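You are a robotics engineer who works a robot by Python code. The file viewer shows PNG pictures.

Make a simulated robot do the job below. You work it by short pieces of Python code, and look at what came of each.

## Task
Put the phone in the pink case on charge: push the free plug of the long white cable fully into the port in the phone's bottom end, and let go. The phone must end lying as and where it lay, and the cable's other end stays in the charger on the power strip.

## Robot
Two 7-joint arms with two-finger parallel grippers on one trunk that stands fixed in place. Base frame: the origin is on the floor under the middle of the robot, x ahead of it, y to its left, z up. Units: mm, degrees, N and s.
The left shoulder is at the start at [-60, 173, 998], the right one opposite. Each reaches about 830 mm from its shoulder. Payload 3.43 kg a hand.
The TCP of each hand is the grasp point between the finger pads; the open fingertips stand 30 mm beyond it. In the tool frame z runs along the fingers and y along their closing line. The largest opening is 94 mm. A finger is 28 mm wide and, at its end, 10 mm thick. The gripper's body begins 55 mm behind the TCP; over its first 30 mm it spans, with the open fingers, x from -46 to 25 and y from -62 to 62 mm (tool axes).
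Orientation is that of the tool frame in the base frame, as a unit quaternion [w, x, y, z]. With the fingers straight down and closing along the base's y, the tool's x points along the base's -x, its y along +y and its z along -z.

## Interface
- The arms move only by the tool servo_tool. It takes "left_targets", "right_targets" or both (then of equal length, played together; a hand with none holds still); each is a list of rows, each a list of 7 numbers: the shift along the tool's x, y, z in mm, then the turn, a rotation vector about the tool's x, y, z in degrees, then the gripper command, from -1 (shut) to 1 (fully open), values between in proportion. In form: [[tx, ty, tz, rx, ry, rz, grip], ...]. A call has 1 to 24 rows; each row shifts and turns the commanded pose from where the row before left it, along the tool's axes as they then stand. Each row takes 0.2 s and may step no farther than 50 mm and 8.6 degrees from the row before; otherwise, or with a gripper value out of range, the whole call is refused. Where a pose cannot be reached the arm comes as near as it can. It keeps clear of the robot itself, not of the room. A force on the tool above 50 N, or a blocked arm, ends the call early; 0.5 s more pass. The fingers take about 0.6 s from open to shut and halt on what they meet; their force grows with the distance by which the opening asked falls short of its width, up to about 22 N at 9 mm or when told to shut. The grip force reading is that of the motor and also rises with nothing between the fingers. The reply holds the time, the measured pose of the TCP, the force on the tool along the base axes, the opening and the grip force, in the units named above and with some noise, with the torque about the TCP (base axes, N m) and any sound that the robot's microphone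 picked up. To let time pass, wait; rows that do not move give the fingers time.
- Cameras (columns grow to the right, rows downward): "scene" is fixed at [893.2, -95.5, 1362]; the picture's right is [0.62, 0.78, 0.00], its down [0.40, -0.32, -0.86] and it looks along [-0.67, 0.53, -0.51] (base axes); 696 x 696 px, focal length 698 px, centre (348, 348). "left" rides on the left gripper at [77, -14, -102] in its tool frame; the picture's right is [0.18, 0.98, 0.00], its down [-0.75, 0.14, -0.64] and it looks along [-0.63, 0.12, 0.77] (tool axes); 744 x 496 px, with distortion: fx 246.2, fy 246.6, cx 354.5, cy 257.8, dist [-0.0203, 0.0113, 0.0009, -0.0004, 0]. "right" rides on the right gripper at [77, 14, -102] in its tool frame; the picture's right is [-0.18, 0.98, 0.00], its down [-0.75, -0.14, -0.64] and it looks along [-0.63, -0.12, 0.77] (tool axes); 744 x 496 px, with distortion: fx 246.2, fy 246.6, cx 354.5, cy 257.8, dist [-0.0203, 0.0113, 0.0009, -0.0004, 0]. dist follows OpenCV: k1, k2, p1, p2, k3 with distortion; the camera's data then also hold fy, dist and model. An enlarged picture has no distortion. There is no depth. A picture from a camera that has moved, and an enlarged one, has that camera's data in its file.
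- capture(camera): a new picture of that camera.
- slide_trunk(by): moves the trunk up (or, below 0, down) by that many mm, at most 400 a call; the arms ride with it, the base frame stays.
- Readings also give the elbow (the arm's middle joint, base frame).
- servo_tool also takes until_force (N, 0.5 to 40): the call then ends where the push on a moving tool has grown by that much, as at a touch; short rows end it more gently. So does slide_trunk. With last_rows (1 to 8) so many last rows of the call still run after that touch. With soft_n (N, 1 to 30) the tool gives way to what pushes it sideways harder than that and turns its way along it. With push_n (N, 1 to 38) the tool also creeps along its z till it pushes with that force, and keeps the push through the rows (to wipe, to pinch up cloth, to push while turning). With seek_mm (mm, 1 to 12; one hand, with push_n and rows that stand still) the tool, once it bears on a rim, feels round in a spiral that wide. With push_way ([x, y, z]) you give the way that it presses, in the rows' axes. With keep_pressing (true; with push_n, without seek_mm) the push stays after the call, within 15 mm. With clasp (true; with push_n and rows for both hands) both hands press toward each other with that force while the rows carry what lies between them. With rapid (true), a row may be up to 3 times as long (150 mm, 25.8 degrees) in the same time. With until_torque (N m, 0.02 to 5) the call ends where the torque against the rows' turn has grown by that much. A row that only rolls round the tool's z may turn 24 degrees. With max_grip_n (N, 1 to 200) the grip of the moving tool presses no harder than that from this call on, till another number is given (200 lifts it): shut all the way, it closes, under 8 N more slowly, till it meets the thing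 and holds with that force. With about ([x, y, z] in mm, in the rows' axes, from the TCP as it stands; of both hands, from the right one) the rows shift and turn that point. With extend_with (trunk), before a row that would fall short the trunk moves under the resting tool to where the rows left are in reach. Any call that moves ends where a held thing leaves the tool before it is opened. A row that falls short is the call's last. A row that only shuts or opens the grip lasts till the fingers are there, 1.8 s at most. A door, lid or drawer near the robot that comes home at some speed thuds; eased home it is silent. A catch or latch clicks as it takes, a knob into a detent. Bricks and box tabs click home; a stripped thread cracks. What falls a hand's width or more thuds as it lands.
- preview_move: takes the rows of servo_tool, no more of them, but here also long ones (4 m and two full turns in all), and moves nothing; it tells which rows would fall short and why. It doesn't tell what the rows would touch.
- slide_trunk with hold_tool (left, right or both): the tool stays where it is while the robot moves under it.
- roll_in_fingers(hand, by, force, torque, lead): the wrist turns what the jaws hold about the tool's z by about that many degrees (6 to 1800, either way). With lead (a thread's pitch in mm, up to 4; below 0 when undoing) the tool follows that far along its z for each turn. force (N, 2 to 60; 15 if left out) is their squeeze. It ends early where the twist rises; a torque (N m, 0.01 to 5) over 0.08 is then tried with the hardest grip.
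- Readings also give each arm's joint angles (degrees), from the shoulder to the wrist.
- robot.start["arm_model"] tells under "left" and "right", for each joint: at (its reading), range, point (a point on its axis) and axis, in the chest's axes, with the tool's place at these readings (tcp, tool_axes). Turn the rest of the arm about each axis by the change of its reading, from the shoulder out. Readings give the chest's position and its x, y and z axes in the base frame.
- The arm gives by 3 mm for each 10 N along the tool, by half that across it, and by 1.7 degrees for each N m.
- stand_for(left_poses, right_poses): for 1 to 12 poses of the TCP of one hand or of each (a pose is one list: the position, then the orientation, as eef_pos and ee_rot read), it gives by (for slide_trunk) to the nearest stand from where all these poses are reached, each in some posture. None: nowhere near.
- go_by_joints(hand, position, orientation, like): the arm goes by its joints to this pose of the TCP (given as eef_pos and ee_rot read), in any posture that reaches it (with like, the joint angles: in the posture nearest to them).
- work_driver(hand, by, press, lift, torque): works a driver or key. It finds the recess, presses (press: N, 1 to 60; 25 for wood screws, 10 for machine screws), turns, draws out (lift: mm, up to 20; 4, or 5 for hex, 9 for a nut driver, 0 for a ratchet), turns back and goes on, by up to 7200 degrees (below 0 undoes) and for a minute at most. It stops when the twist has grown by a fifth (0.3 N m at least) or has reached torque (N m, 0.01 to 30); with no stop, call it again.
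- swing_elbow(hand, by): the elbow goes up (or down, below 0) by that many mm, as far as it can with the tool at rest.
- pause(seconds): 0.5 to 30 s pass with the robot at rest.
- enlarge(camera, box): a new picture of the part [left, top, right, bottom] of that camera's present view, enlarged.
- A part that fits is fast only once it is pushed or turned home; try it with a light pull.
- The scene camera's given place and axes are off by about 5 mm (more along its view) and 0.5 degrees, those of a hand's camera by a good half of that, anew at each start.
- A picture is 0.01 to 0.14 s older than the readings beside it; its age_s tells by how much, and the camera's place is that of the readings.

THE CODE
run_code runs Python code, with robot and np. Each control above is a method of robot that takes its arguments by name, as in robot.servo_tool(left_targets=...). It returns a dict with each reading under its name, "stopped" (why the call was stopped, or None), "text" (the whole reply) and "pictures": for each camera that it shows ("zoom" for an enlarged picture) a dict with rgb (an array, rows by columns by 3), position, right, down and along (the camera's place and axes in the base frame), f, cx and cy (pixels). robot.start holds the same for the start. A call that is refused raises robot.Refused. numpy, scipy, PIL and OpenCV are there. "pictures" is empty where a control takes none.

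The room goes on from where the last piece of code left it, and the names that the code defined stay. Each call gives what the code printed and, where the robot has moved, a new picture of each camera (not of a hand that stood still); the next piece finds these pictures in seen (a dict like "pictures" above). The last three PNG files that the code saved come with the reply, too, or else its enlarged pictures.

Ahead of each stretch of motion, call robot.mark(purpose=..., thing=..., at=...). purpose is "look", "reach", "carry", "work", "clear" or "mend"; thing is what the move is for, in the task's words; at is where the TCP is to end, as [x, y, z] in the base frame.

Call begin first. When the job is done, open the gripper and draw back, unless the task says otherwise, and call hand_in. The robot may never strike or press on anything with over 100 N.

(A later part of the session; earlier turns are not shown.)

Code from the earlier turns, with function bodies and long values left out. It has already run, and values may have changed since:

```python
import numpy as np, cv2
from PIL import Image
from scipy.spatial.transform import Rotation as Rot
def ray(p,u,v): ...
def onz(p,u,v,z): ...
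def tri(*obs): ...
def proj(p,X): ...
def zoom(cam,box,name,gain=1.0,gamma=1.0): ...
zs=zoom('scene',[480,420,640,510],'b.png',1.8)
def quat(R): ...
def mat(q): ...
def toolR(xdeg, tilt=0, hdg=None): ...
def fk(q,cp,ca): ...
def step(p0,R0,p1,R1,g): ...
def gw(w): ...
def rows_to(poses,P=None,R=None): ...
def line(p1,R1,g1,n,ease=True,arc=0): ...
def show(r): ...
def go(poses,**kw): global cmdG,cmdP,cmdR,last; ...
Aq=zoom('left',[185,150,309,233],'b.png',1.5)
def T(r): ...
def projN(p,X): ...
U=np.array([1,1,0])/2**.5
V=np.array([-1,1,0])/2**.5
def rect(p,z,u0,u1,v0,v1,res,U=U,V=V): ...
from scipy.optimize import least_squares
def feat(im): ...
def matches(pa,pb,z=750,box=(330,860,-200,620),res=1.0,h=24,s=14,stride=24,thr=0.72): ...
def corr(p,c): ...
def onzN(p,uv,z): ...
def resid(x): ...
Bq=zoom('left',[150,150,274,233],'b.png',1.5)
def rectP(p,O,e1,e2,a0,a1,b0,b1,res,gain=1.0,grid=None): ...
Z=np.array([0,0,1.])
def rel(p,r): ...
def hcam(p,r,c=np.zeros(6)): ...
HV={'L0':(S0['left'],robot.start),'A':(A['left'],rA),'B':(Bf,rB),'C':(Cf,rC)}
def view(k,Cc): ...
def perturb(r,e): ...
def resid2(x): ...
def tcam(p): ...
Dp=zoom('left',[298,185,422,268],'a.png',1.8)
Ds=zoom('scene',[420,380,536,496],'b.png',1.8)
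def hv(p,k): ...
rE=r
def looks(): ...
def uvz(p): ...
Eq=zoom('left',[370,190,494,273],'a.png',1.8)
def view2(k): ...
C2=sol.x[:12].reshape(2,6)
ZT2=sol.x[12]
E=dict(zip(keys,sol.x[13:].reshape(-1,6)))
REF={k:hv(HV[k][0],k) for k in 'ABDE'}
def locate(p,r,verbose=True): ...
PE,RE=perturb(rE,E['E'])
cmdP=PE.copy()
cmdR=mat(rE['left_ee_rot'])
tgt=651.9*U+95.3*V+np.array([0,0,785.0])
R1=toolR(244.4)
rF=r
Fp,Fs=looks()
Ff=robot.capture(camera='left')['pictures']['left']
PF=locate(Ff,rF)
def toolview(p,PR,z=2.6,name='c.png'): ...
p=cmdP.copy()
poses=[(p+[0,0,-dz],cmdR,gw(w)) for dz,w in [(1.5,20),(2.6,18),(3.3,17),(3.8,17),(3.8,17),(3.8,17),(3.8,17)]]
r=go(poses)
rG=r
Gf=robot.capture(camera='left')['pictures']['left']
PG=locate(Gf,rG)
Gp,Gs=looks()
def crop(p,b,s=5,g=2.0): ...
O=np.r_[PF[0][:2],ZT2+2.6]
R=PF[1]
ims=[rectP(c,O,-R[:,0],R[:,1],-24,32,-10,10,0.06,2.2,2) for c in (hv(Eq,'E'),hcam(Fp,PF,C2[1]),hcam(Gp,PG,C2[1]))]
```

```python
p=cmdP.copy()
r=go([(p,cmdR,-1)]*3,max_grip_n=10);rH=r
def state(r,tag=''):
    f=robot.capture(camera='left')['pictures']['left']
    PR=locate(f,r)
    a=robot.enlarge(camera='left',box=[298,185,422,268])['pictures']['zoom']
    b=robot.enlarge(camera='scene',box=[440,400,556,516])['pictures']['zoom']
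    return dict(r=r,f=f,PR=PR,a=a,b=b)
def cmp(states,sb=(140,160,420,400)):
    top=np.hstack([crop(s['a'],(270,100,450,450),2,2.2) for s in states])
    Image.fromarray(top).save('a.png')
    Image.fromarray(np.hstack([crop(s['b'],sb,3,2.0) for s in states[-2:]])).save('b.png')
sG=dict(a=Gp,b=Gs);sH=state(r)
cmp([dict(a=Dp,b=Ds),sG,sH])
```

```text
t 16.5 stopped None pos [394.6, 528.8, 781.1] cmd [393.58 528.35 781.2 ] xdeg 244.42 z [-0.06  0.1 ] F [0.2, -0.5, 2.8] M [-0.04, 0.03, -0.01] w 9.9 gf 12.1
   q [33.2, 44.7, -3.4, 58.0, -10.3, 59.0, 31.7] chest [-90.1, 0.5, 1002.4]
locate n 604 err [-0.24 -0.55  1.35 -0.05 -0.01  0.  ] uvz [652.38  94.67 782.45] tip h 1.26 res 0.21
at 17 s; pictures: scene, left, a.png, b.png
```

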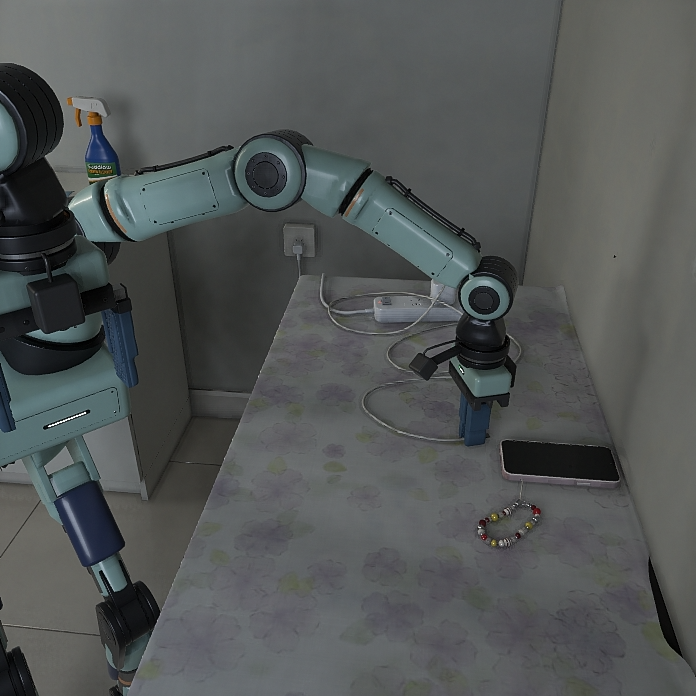

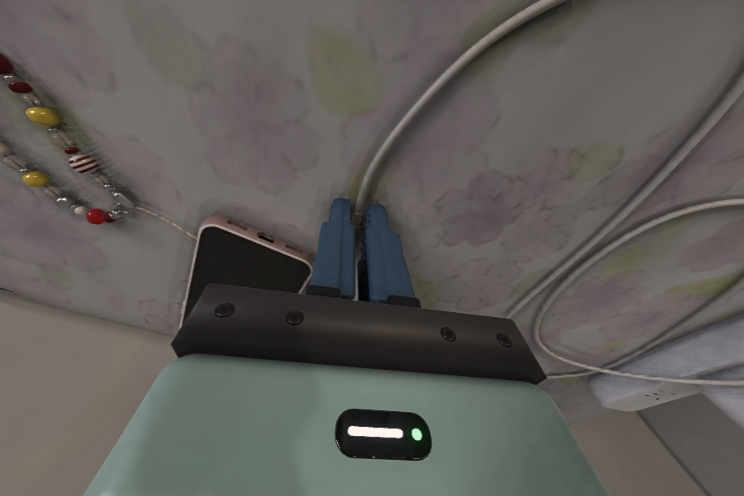

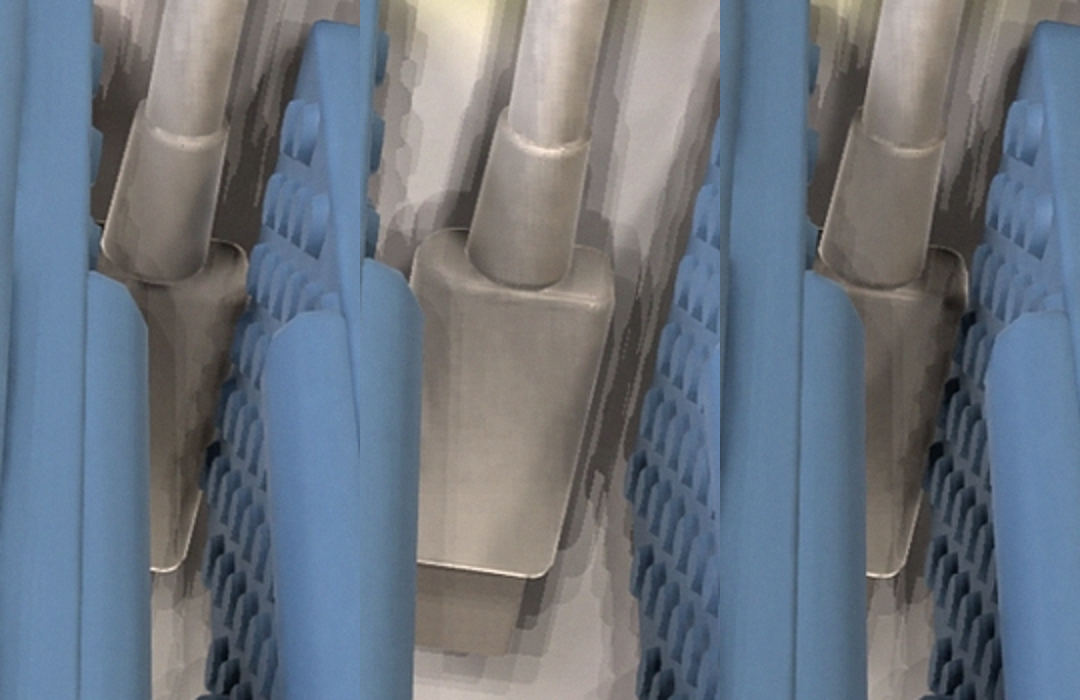

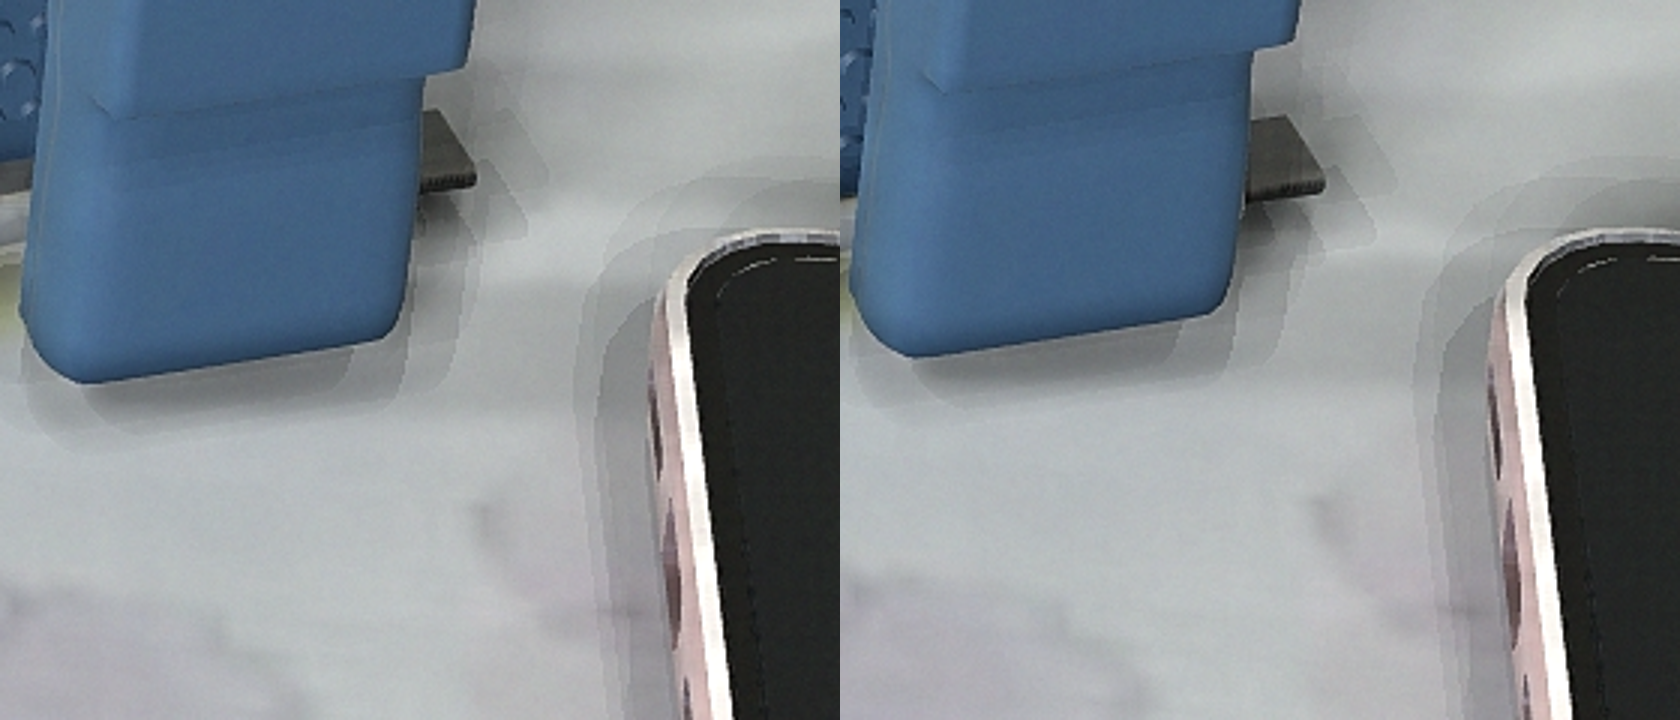

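```python
def locate(p,r,verbose=True):
    cam=hcam(p,r,C2[1]);ms=[]
    for k,ref in REF.items():
        for a,b,Xa,dX in matches(ref,cam,z=ZT2,box=(450,800,-120,300),res=0.5,h=24,s=8,stride=20,thr=0.75): ms.append((Xa,b))
    X=np.array([m[0] for m in ms]);uv=np.array([m[1] for m in ms])
    def f(e):
        return np.r_[((onzN(hcam(p,perturb(r,e),C2[1]),uv,ZT2)-X)[:,:2]/0.15).ravel(),e/[1.5,1.5,1.5,.3,.3,.3]]
    s=least_squares(f,np.zeros(6),loss='soft_l1');PR=perturb(r,s.x)
    if verbose: print('locate n',len(ms),'err',s.x,'uvz',uvz(PR[0]),'tip h %.2f'%(PR[0][2]-30-ZT2),'res %.2f'%(np.median(np.abs(s.fun))*.15),'xdeg %.2f'%(np.degrees(np.arctan2(PR[1][1,0],PR[1][0,0]))%360),'tilt',np.degrees(PR[1][:2,2]))
    return PR
locate(Ff,rF);locate(Gf,rG);locate(sH['f'],rH)
start=cmdP.copy();end=657.7*U+50.3*V+np.array([0,0,785.3])
def along(s): 
    p=start+(end-start)*s;p[2]=785.3
    return (p,toolR(244.4+(225.0-244.4)*s),-1)
poses=[(cmdP+[0,0,2],cmdR,-1),along(0.01),along(0.05),along(0.12),along(0.19),along(0.25)]
robot.mark(purpose='carry',thing='free plug of the long white cable',at=[float(a) for a in end])
r=go(poses);sI=state(r);cmp([sH,sI])
```

```text
locate n 595 err [-1.02 -0.23  0.74  0.01  0.08  0.07] uvz [652.06  95.45 784.04] tip h 2.84 res 0.04 xdeg 244.50 tilt [-0.1   0.27]
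locate n 603 err [-0.67 -0.01  0.82  0.08 -0.02  0.05] uvz [652.04  95.5  781.92] tip h 0.72 res 0.07 xdeg 244.48 tilt [-0.    0.33]
locate n 604 err [-0.29 -0.57  1.44 -0.03 -0.06 -0.01] uvz [652.34  94.7  782.54] tip h 1.34 res 0.20 xdeg 244.41 tilt [0.   0.06]
t 18.1 stopped None pos [404.3, 521.9, 784.7] cmd [402.56 521.42 785.3 ] xdeg 239.75 z [0.04 0.16] F [0.9, 0.4, 0.6] M [0.04, 0.05, 0.0] w 9.9 gf 11.4
   q [32.4, 45.2, -2.7, 56.5, -11.3, 60.2, 28.4] chest [-89.8, 0.7, 1002.4]
locate n 601 err [-0.77 -0.07  1.04  0.04  0.08 -0.07] uvz [654.33  83.65 785.74] tip h 4.54 res 0.08 xdeg 239.68 tilt [-0.04  0.19]
at 18 s; pictures: scene, left, a.png, b.png
```

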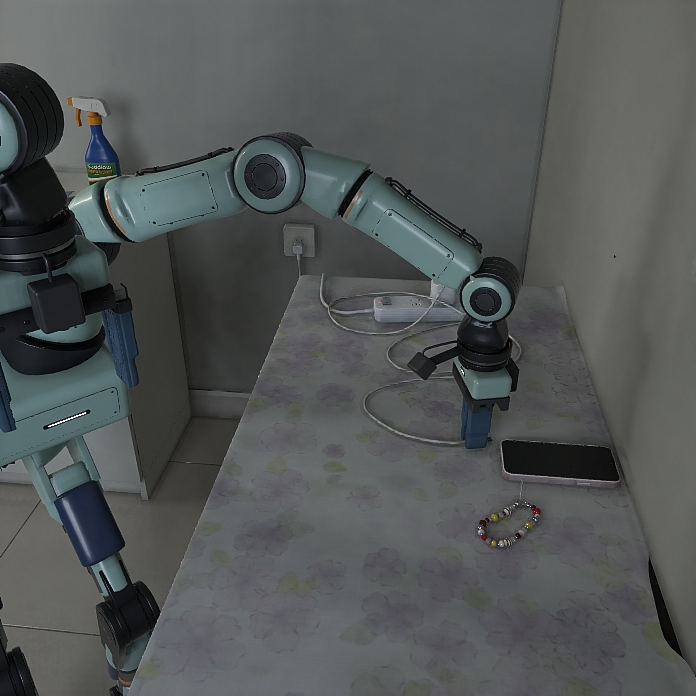

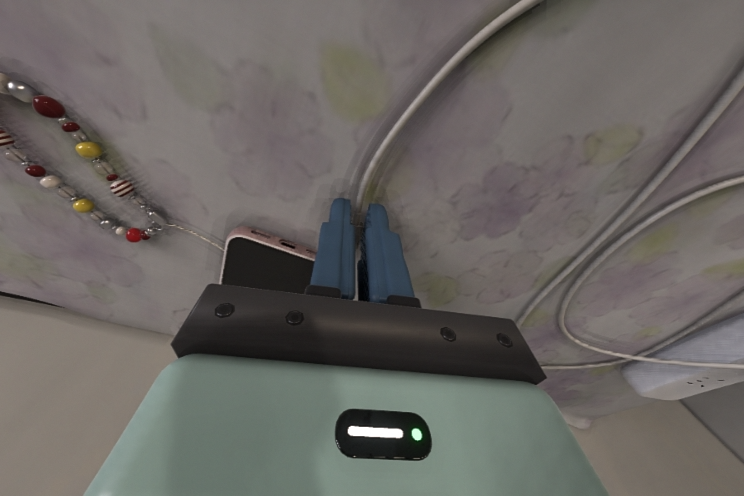

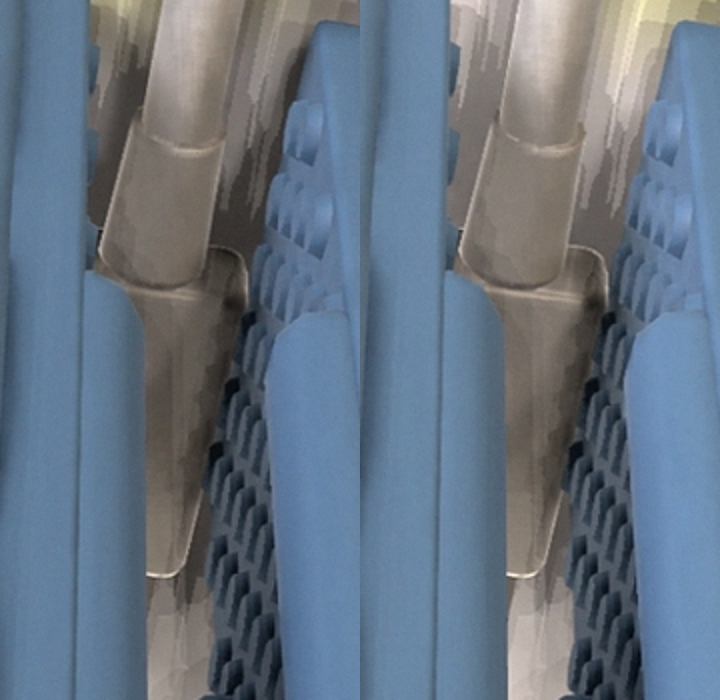

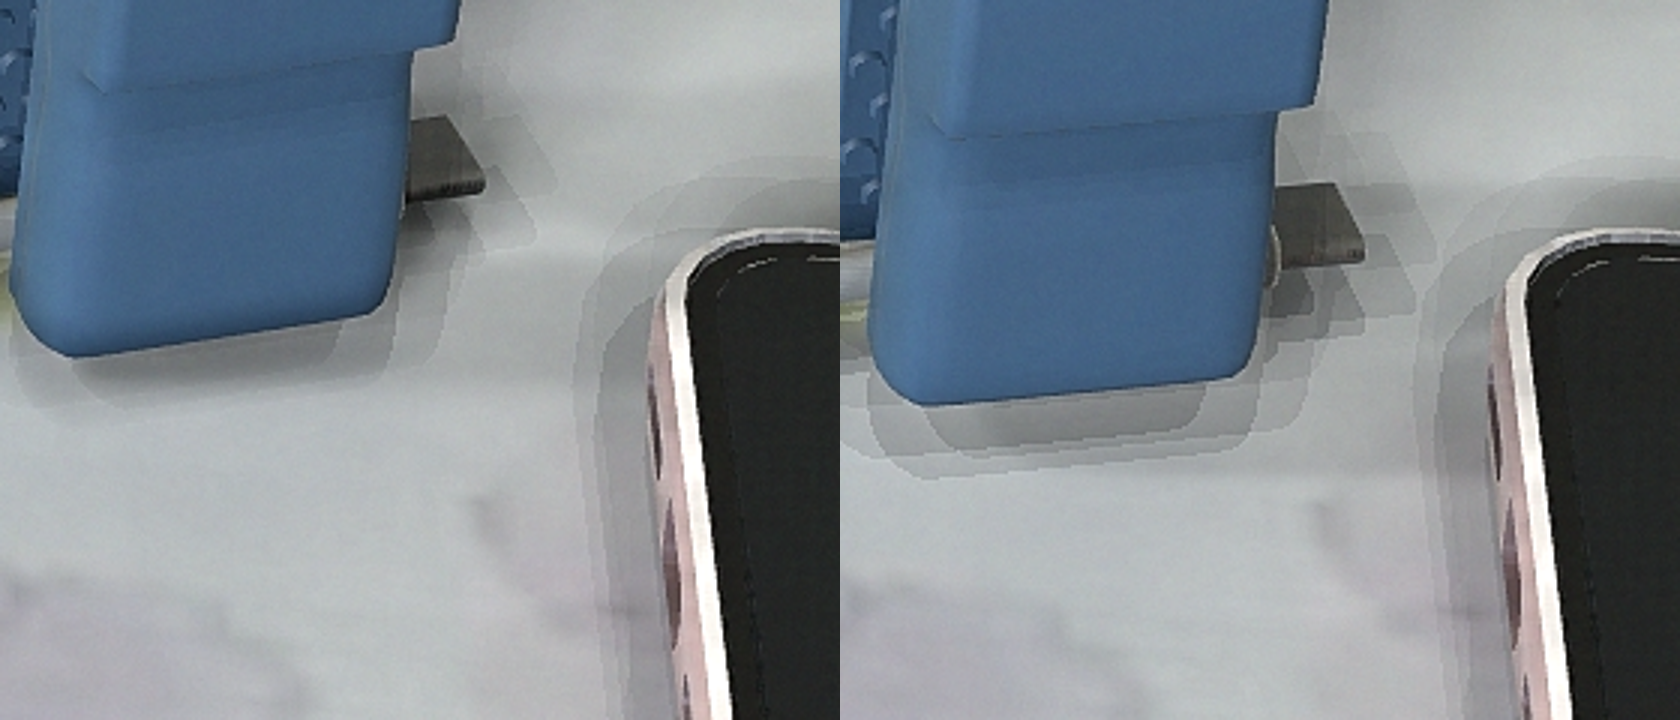

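```python
start=cmdP.copy();end=657.0*U+50.6*V+np.array([0,0,784.2])
poses=line(end,toolR(225.05),-1,9)
robot.mark(purpose='carry',thing='free plug of the long white cable',at=[float(a) for a in end])
r=go(poses);sJ=state(r);cmp([sH,sI,sJ],sb=(140,220,420,460))
Image.fromarray(np.clip(sJ['a']['rgb']*1.8,0,255).astype(np.uint8)).save('c.png')
```

```text
t 20.2 stopped None pos [430.0, 498.7, 784.5] cmd [428.79 500.35 784.2 ] xdeg 225.03 z [-0.09  0.21] F [0.2, -1.1, 0.6] M [0.0, 0.02, -0.03] w 9.9 gf 11.7
   q [30.2, 47.8, -0.4, 52.5, -14.1, 62.4, 17.8] chest [-89.9, 0.7, 1002.4]
locate n 498 err [-1.01  1.09  0.56  0.02 -0.09  0.06] uvz [656.75  50.06 785.06] tip h 3.86 res 0.07 xdeg 225.09 tilt [0.   0.23]
at 20 s; pictures: scene, left, a.png, b.png, c.png
```

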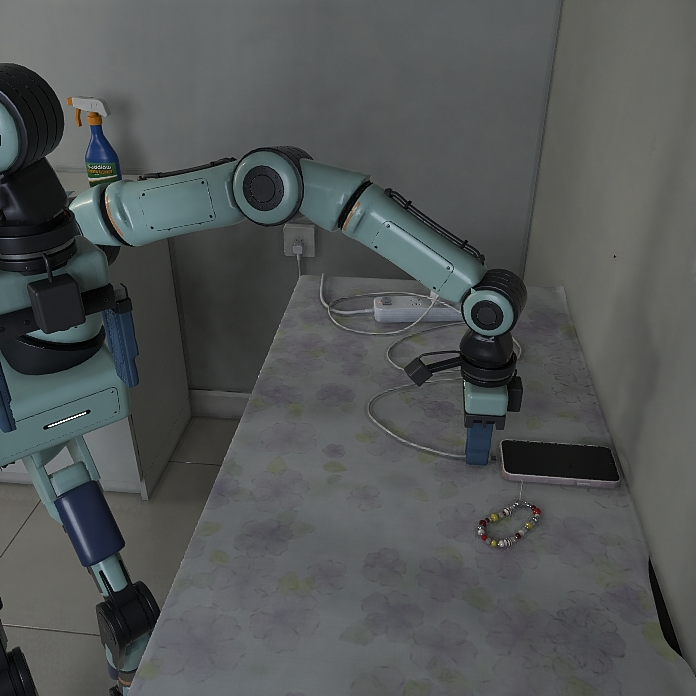

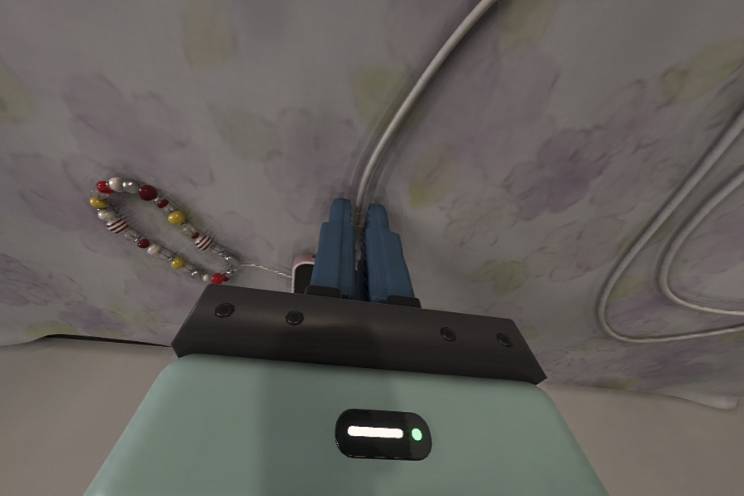

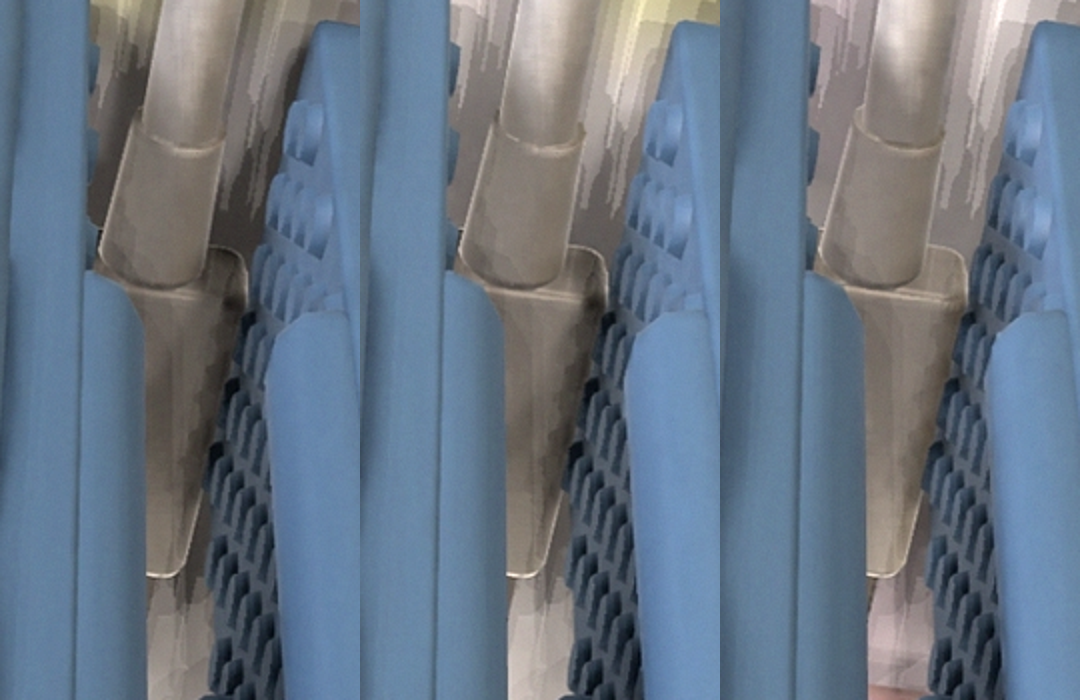

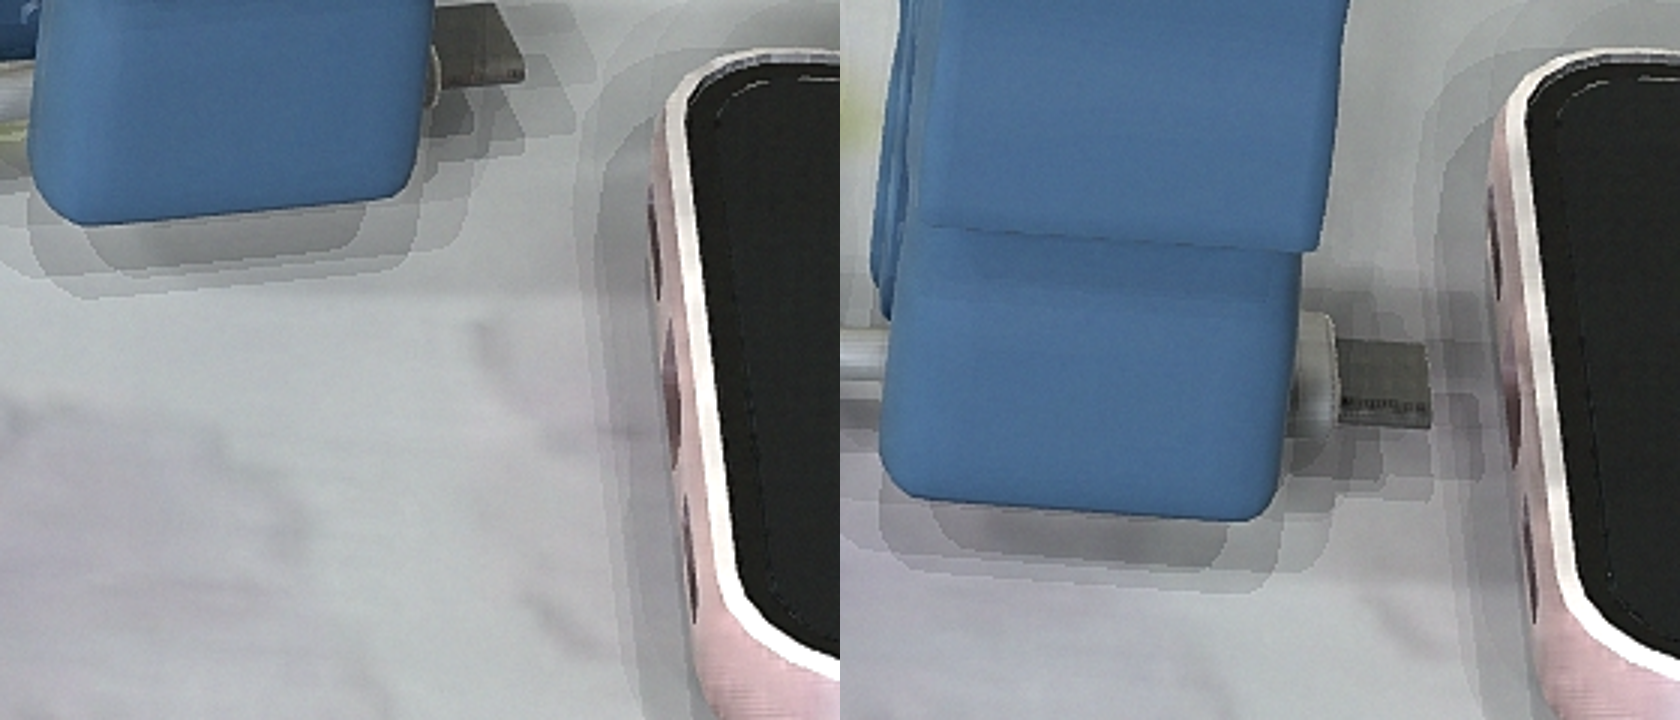

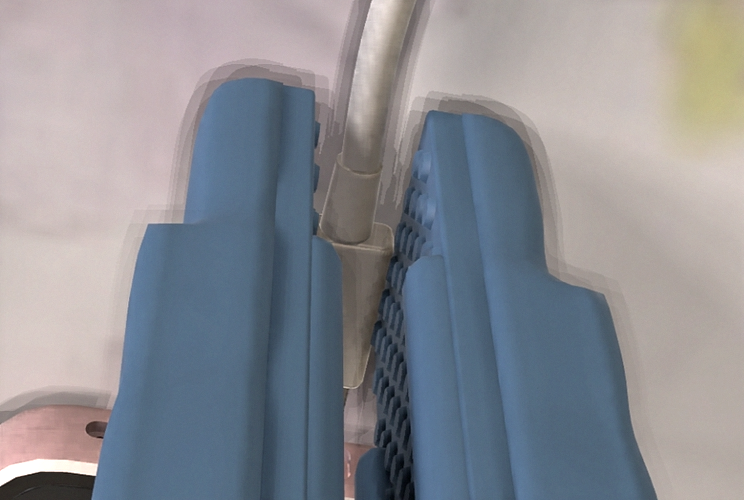

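```python
sc2=corr(sJ['b'],C2[0])
print('port',[ (uvz(x[0]),x[1]) for x in (tri((hv(Bq,'B'),426,266),(sc2,364.3,351)),tri((hv(Aq,'A'),452,248),(sc2,364.3,351)))])
im=rectP(sc2,V*50.2,U,Z,660,700,745,768,0.04,2.2,1)
Image.fromarray(im).save('a.png')
Jq=robot.enlarge(camera='left',box=[290,215,414,298])['pictures']['zoom']
ims=[rectP(p,U*689.0,-V,Z,-85,-15,748,765,0.06,2.0,2) for p in (hv(Bq,'B'),hcam(Jq,sJ['PR'],C2[1]))]
Image.fromarray(np.vstack(ims)).save('b.png')
Image.fromarray(rectP(hcam(Jq,sJ['PR'],C2[1]),[0,0,757.0],U,V,650,700,42,62,0.045,2.4,1)).save('c.png')
```

```text
port [(array([689.  ,  50.54, 756.29]), [0.06788047749653794, 0.0678804774966963]), (array([689.02,  50.66, 756.2 ]), [0.055678102639098885, 0.0556781026391963])]
at 20 s; pictures: a.png, b.png, c.png
```

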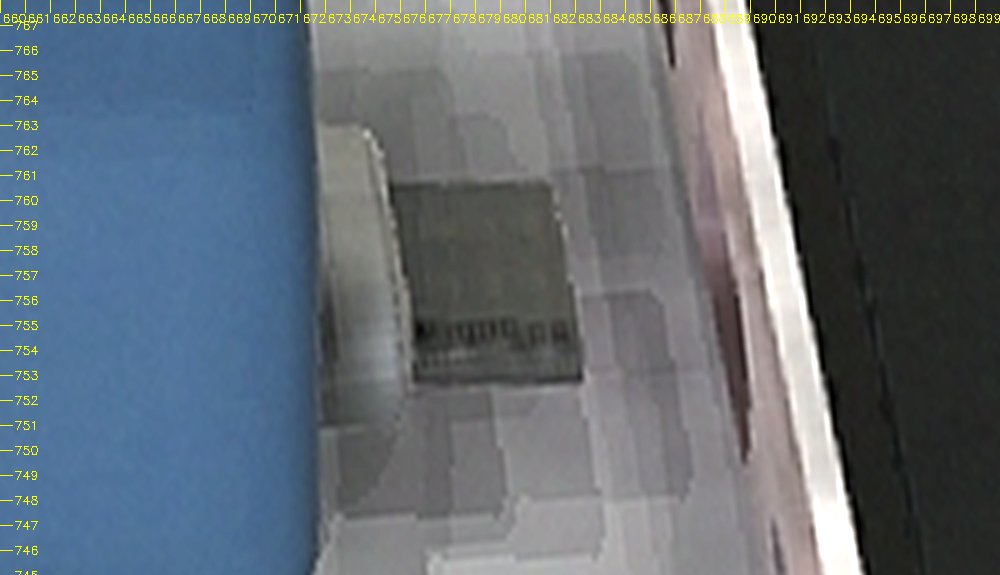

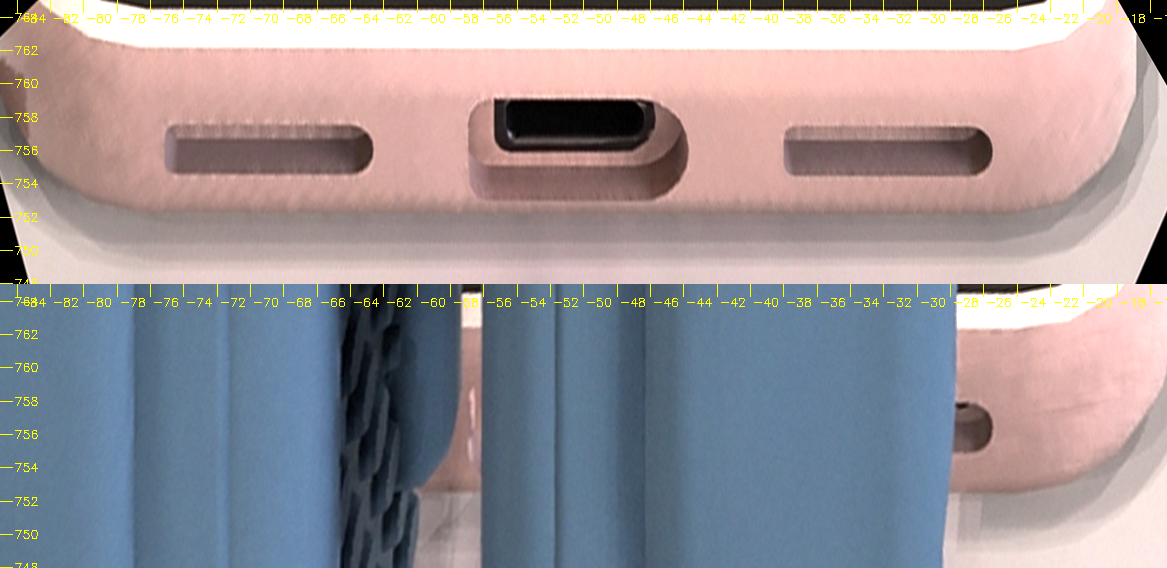

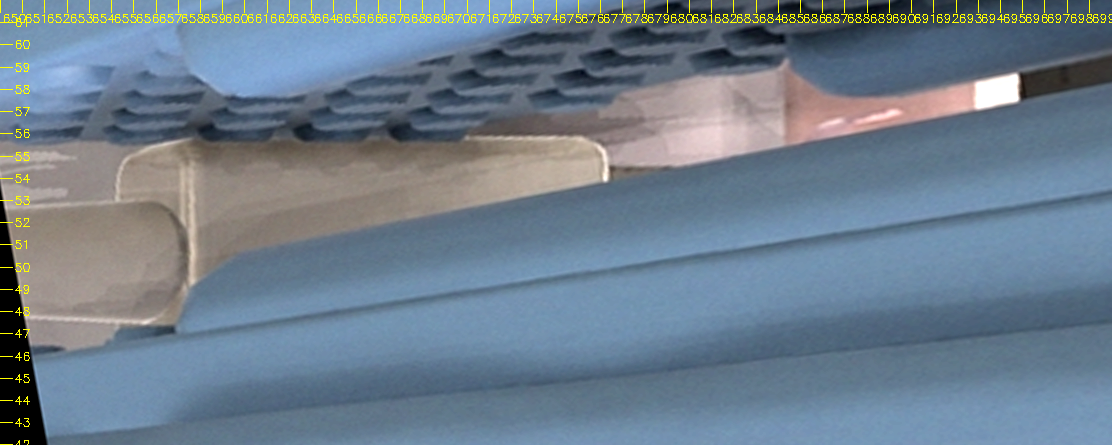

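```python
end=cmdP+5.0*U+0.05*V+np.array([0,0,-0.65])
robot.mark(purpose='work',thing='free plug of the long white cable',at=[float(a) for a in 678*U+50.2*V+[0,0,784.4]])
r=go(line(end,cmdR,-1,4));sK=state(r)
def align(s):
    sc2=corr(s['b'],C2[0])
    im=rectP(sc2,V*50.2,U,Z,668,708,742,770,0.04,2.2,2)
    y=int((770-756.1)/0.04);im[y,::6]=(255,0,0)
    Image.fromarray(im).save('a.png')
    im=rectP(hcam(s['a'],s['PR'],C2[1]),[0,0,756.3],U,V,650,710,42,62,0.05,2.4,2)
    y=int((62-50.3)/0.05);im[y,::6]=(255,0,0)
    Image.fromarray(im).save('b.png')
align(sK)
```

```text
t 21.3 stopped None pos [432.0, 504.0, 784.0] cmd [432.29 503.92 783.55] xdeg 225.18 z [-0.04  0.11] F [0.2, 0.2, -0.4] M [0.02, -0.02, 0.02] w 9.9 gf 12.0
   q [30.4, 49.3, -0.3, 49.6, -13.9, 63.9, 17.3] chest [-89.9, 0.7, 1002.4]
locate n 489 err [ 0.39 -0.32  0.02  0.15 -0.05 -0.03] uvz [661.91  50.41 784.02] tip h 2.82 res 0.07 xdeg 225.15 tilt [0.01 0.26]
at 21 s; pictures: scene, left, a.png, b.png
```

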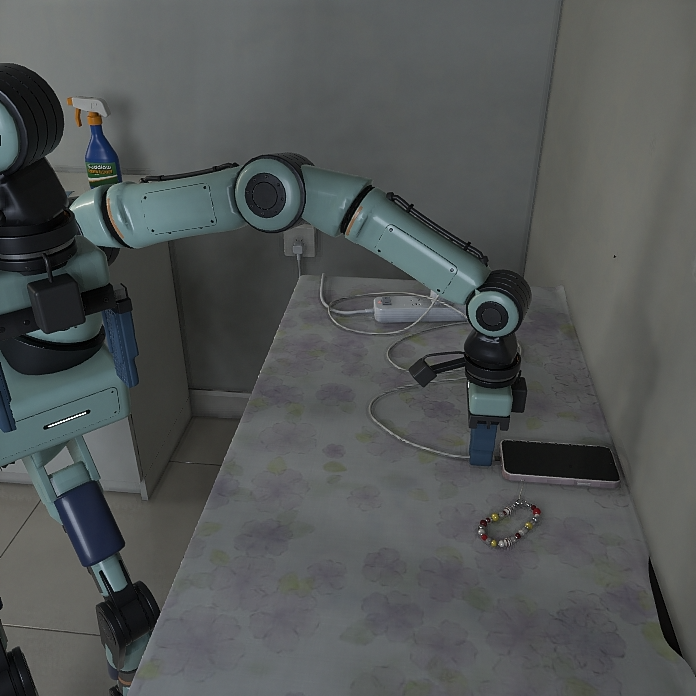

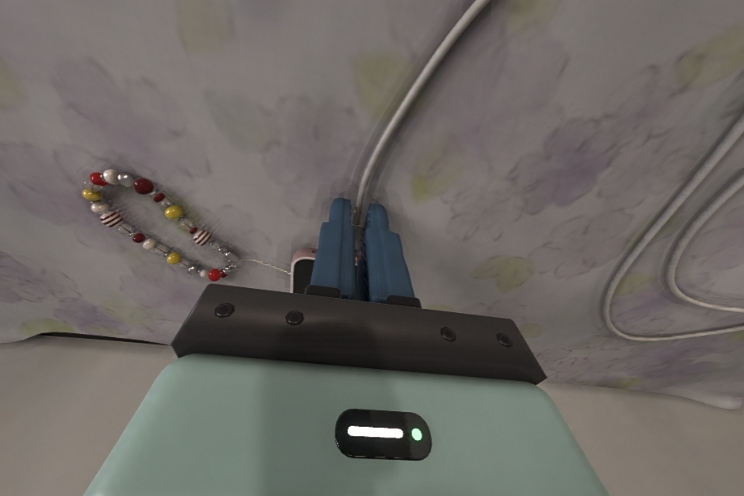

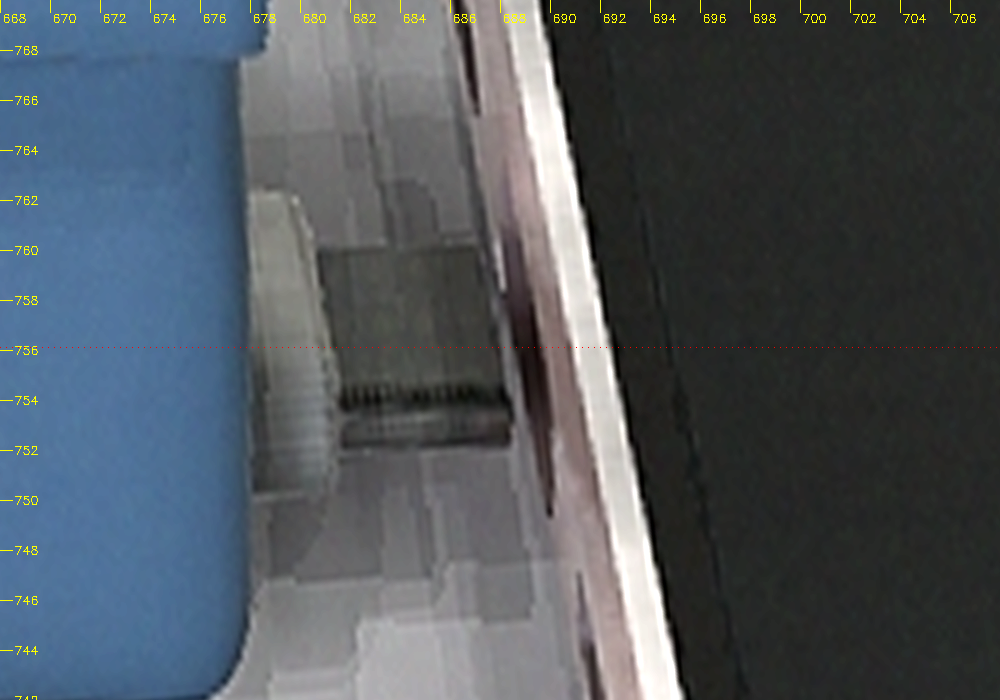

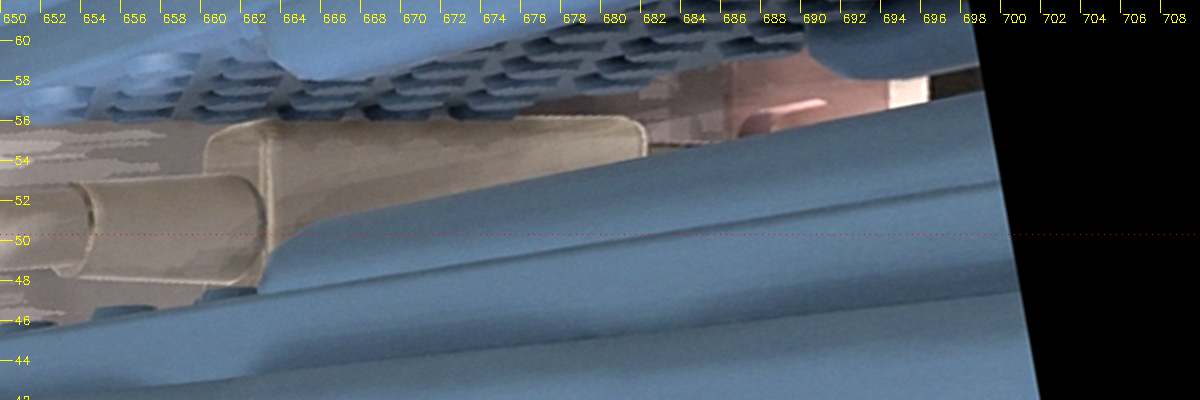

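```python
p0_=cmdP-0.15*V+np.array([0,0,0.1])
poses=[(p0_+U*d,cmdR,-1) for d in (0.8,1.6,2.4,3.2,4.0,4.8,5.5)]
r=go(poses+[poses[-1]]*2,until_force=5);sL=state(r);align(sL)
```

```text
t 23.2 stopped None pos [437.1, 508.3, 782.7] cmd [436.28 507.7  783.65] xdeg 225.18 z [-0.04  0.11] F [0.4, -0.2, 0.2] M [0.02, 0.01, -0.02] w 9.9 gf 12.0
   q [30.6, 51.2, -0.2, 45.6, -13.8, 65.9, 16.7] chest [-89.9, 0.7, 1002.4]
locate n 438 err [-0.06 -0.49  1.46  0.1  -0.06 -0.05] uvz [668.11  50.04 784.16] tip h 2.96 res 0.07 xdeg 225.13 tilt [0.02 0.2 ]
at 23 s; pictures: scene, left, a.png, b.png
```

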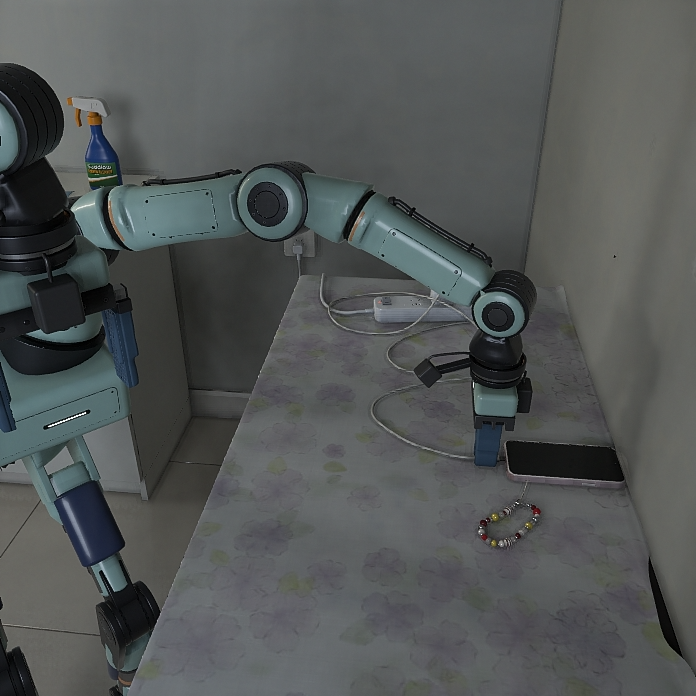

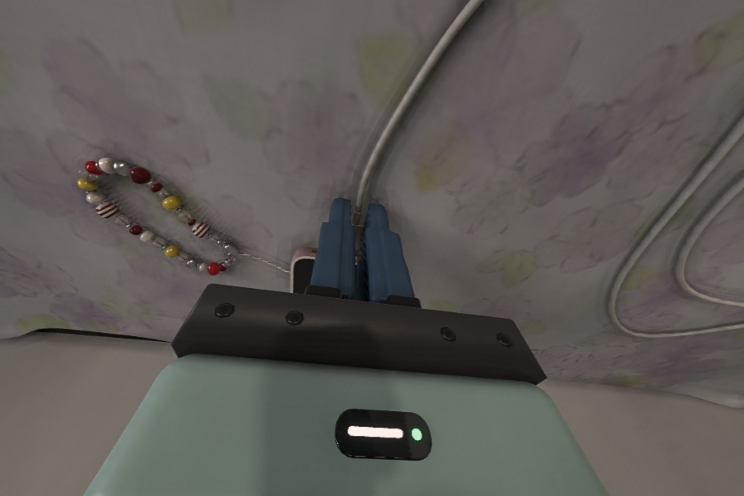

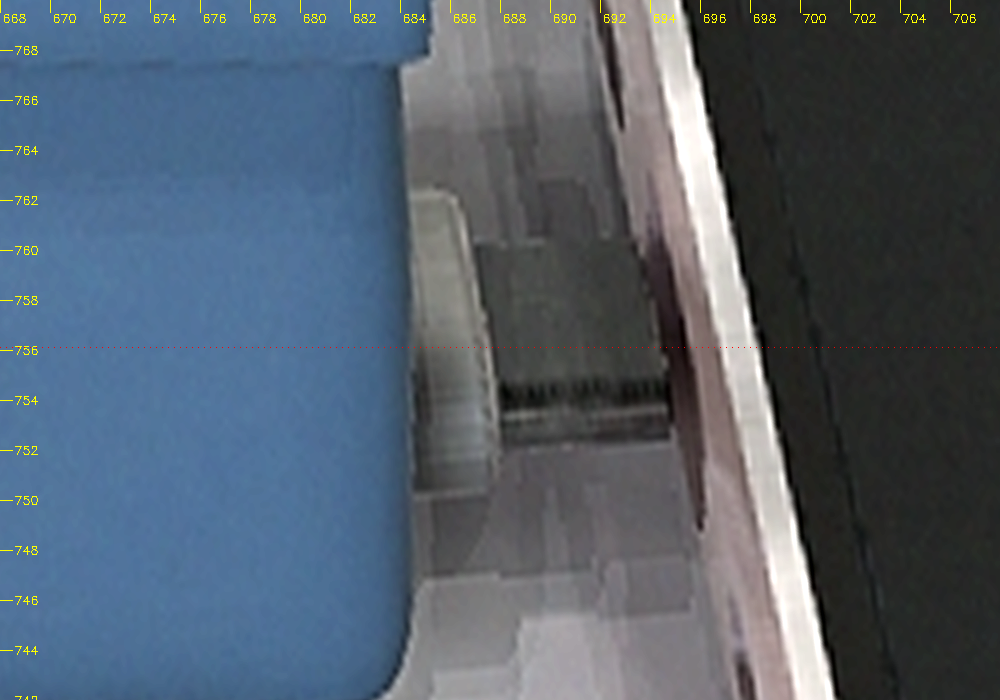

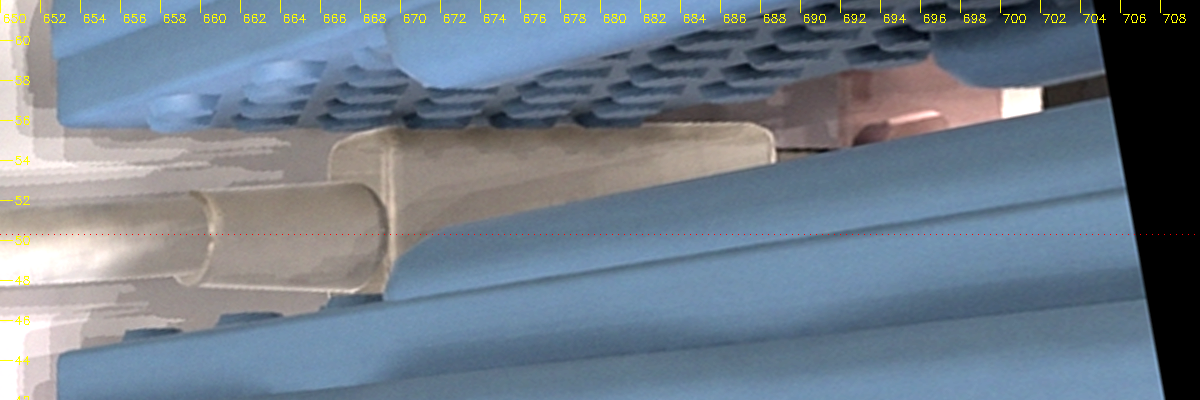

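```python
def phoneview(name='a.png'):
    z=robot.enlarge(camera='scene',box=[480,420,640,510])['pictures']['zoom']
    ims=[rect(corr(p,C2[0]),762.0,670,860,0,100,0.15) for p in (zs,z)]
    g=np.dstack([ims[0].mean(2),ims[1].mean(2),ims[1].mean(2)])
    Image.fromarray(np.clip(np.vstack([g,ims[1]])*1.7,0,255).astype(np.uint8)).save(name)
    # edge fit of the dark screen
    out=[]
    for im in ims:
        m=(cv2.GaussianBlur(im.mean(2).astype(np.float32),(0,0),1.5)<45).astype(np.uint8)
        n,lab,st,ce=cv2.connectedComponentsWithStats(m);k=lab[333,620]
        ys,xs=np.nonzero(lab==k);mk=(lab==k)
        cols=np.arange(350,950);yb=[np.nonzero(mk[:,c])[0].max() for c in cols];a=np.polyfit(cols,yb,1)
        rows=np.arange(200,480);xl=np.mean([np.nonzero(mk[r_])[0].min() for r_ in rows])
        out.append((670+xl*0.15,100-np.polyval(a,(xl))*0.15,-np.degrees(np.arctan(a[0]))))
    print('phone screen (u of bottom edge, v of near edge there, yaw): start',np.round(out[0],2),'now',np.round(out[1],2));return z
phoneview()
Image.fromarray(np.hstack([crop(s['b'],(280,290,420,420),6,2.4) for s in (sK,sL)])).save('b.png')
zoom('scene',[570,420,670,520],'c.png',1.8);
```

```text
phone screen (u of bottom edge, v of near edge there, yaw): start [691.27  14.92  -0.05] now [697.12  14.23   0.29]
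at 23 s; pictures: a.png, b.png, c.png
```

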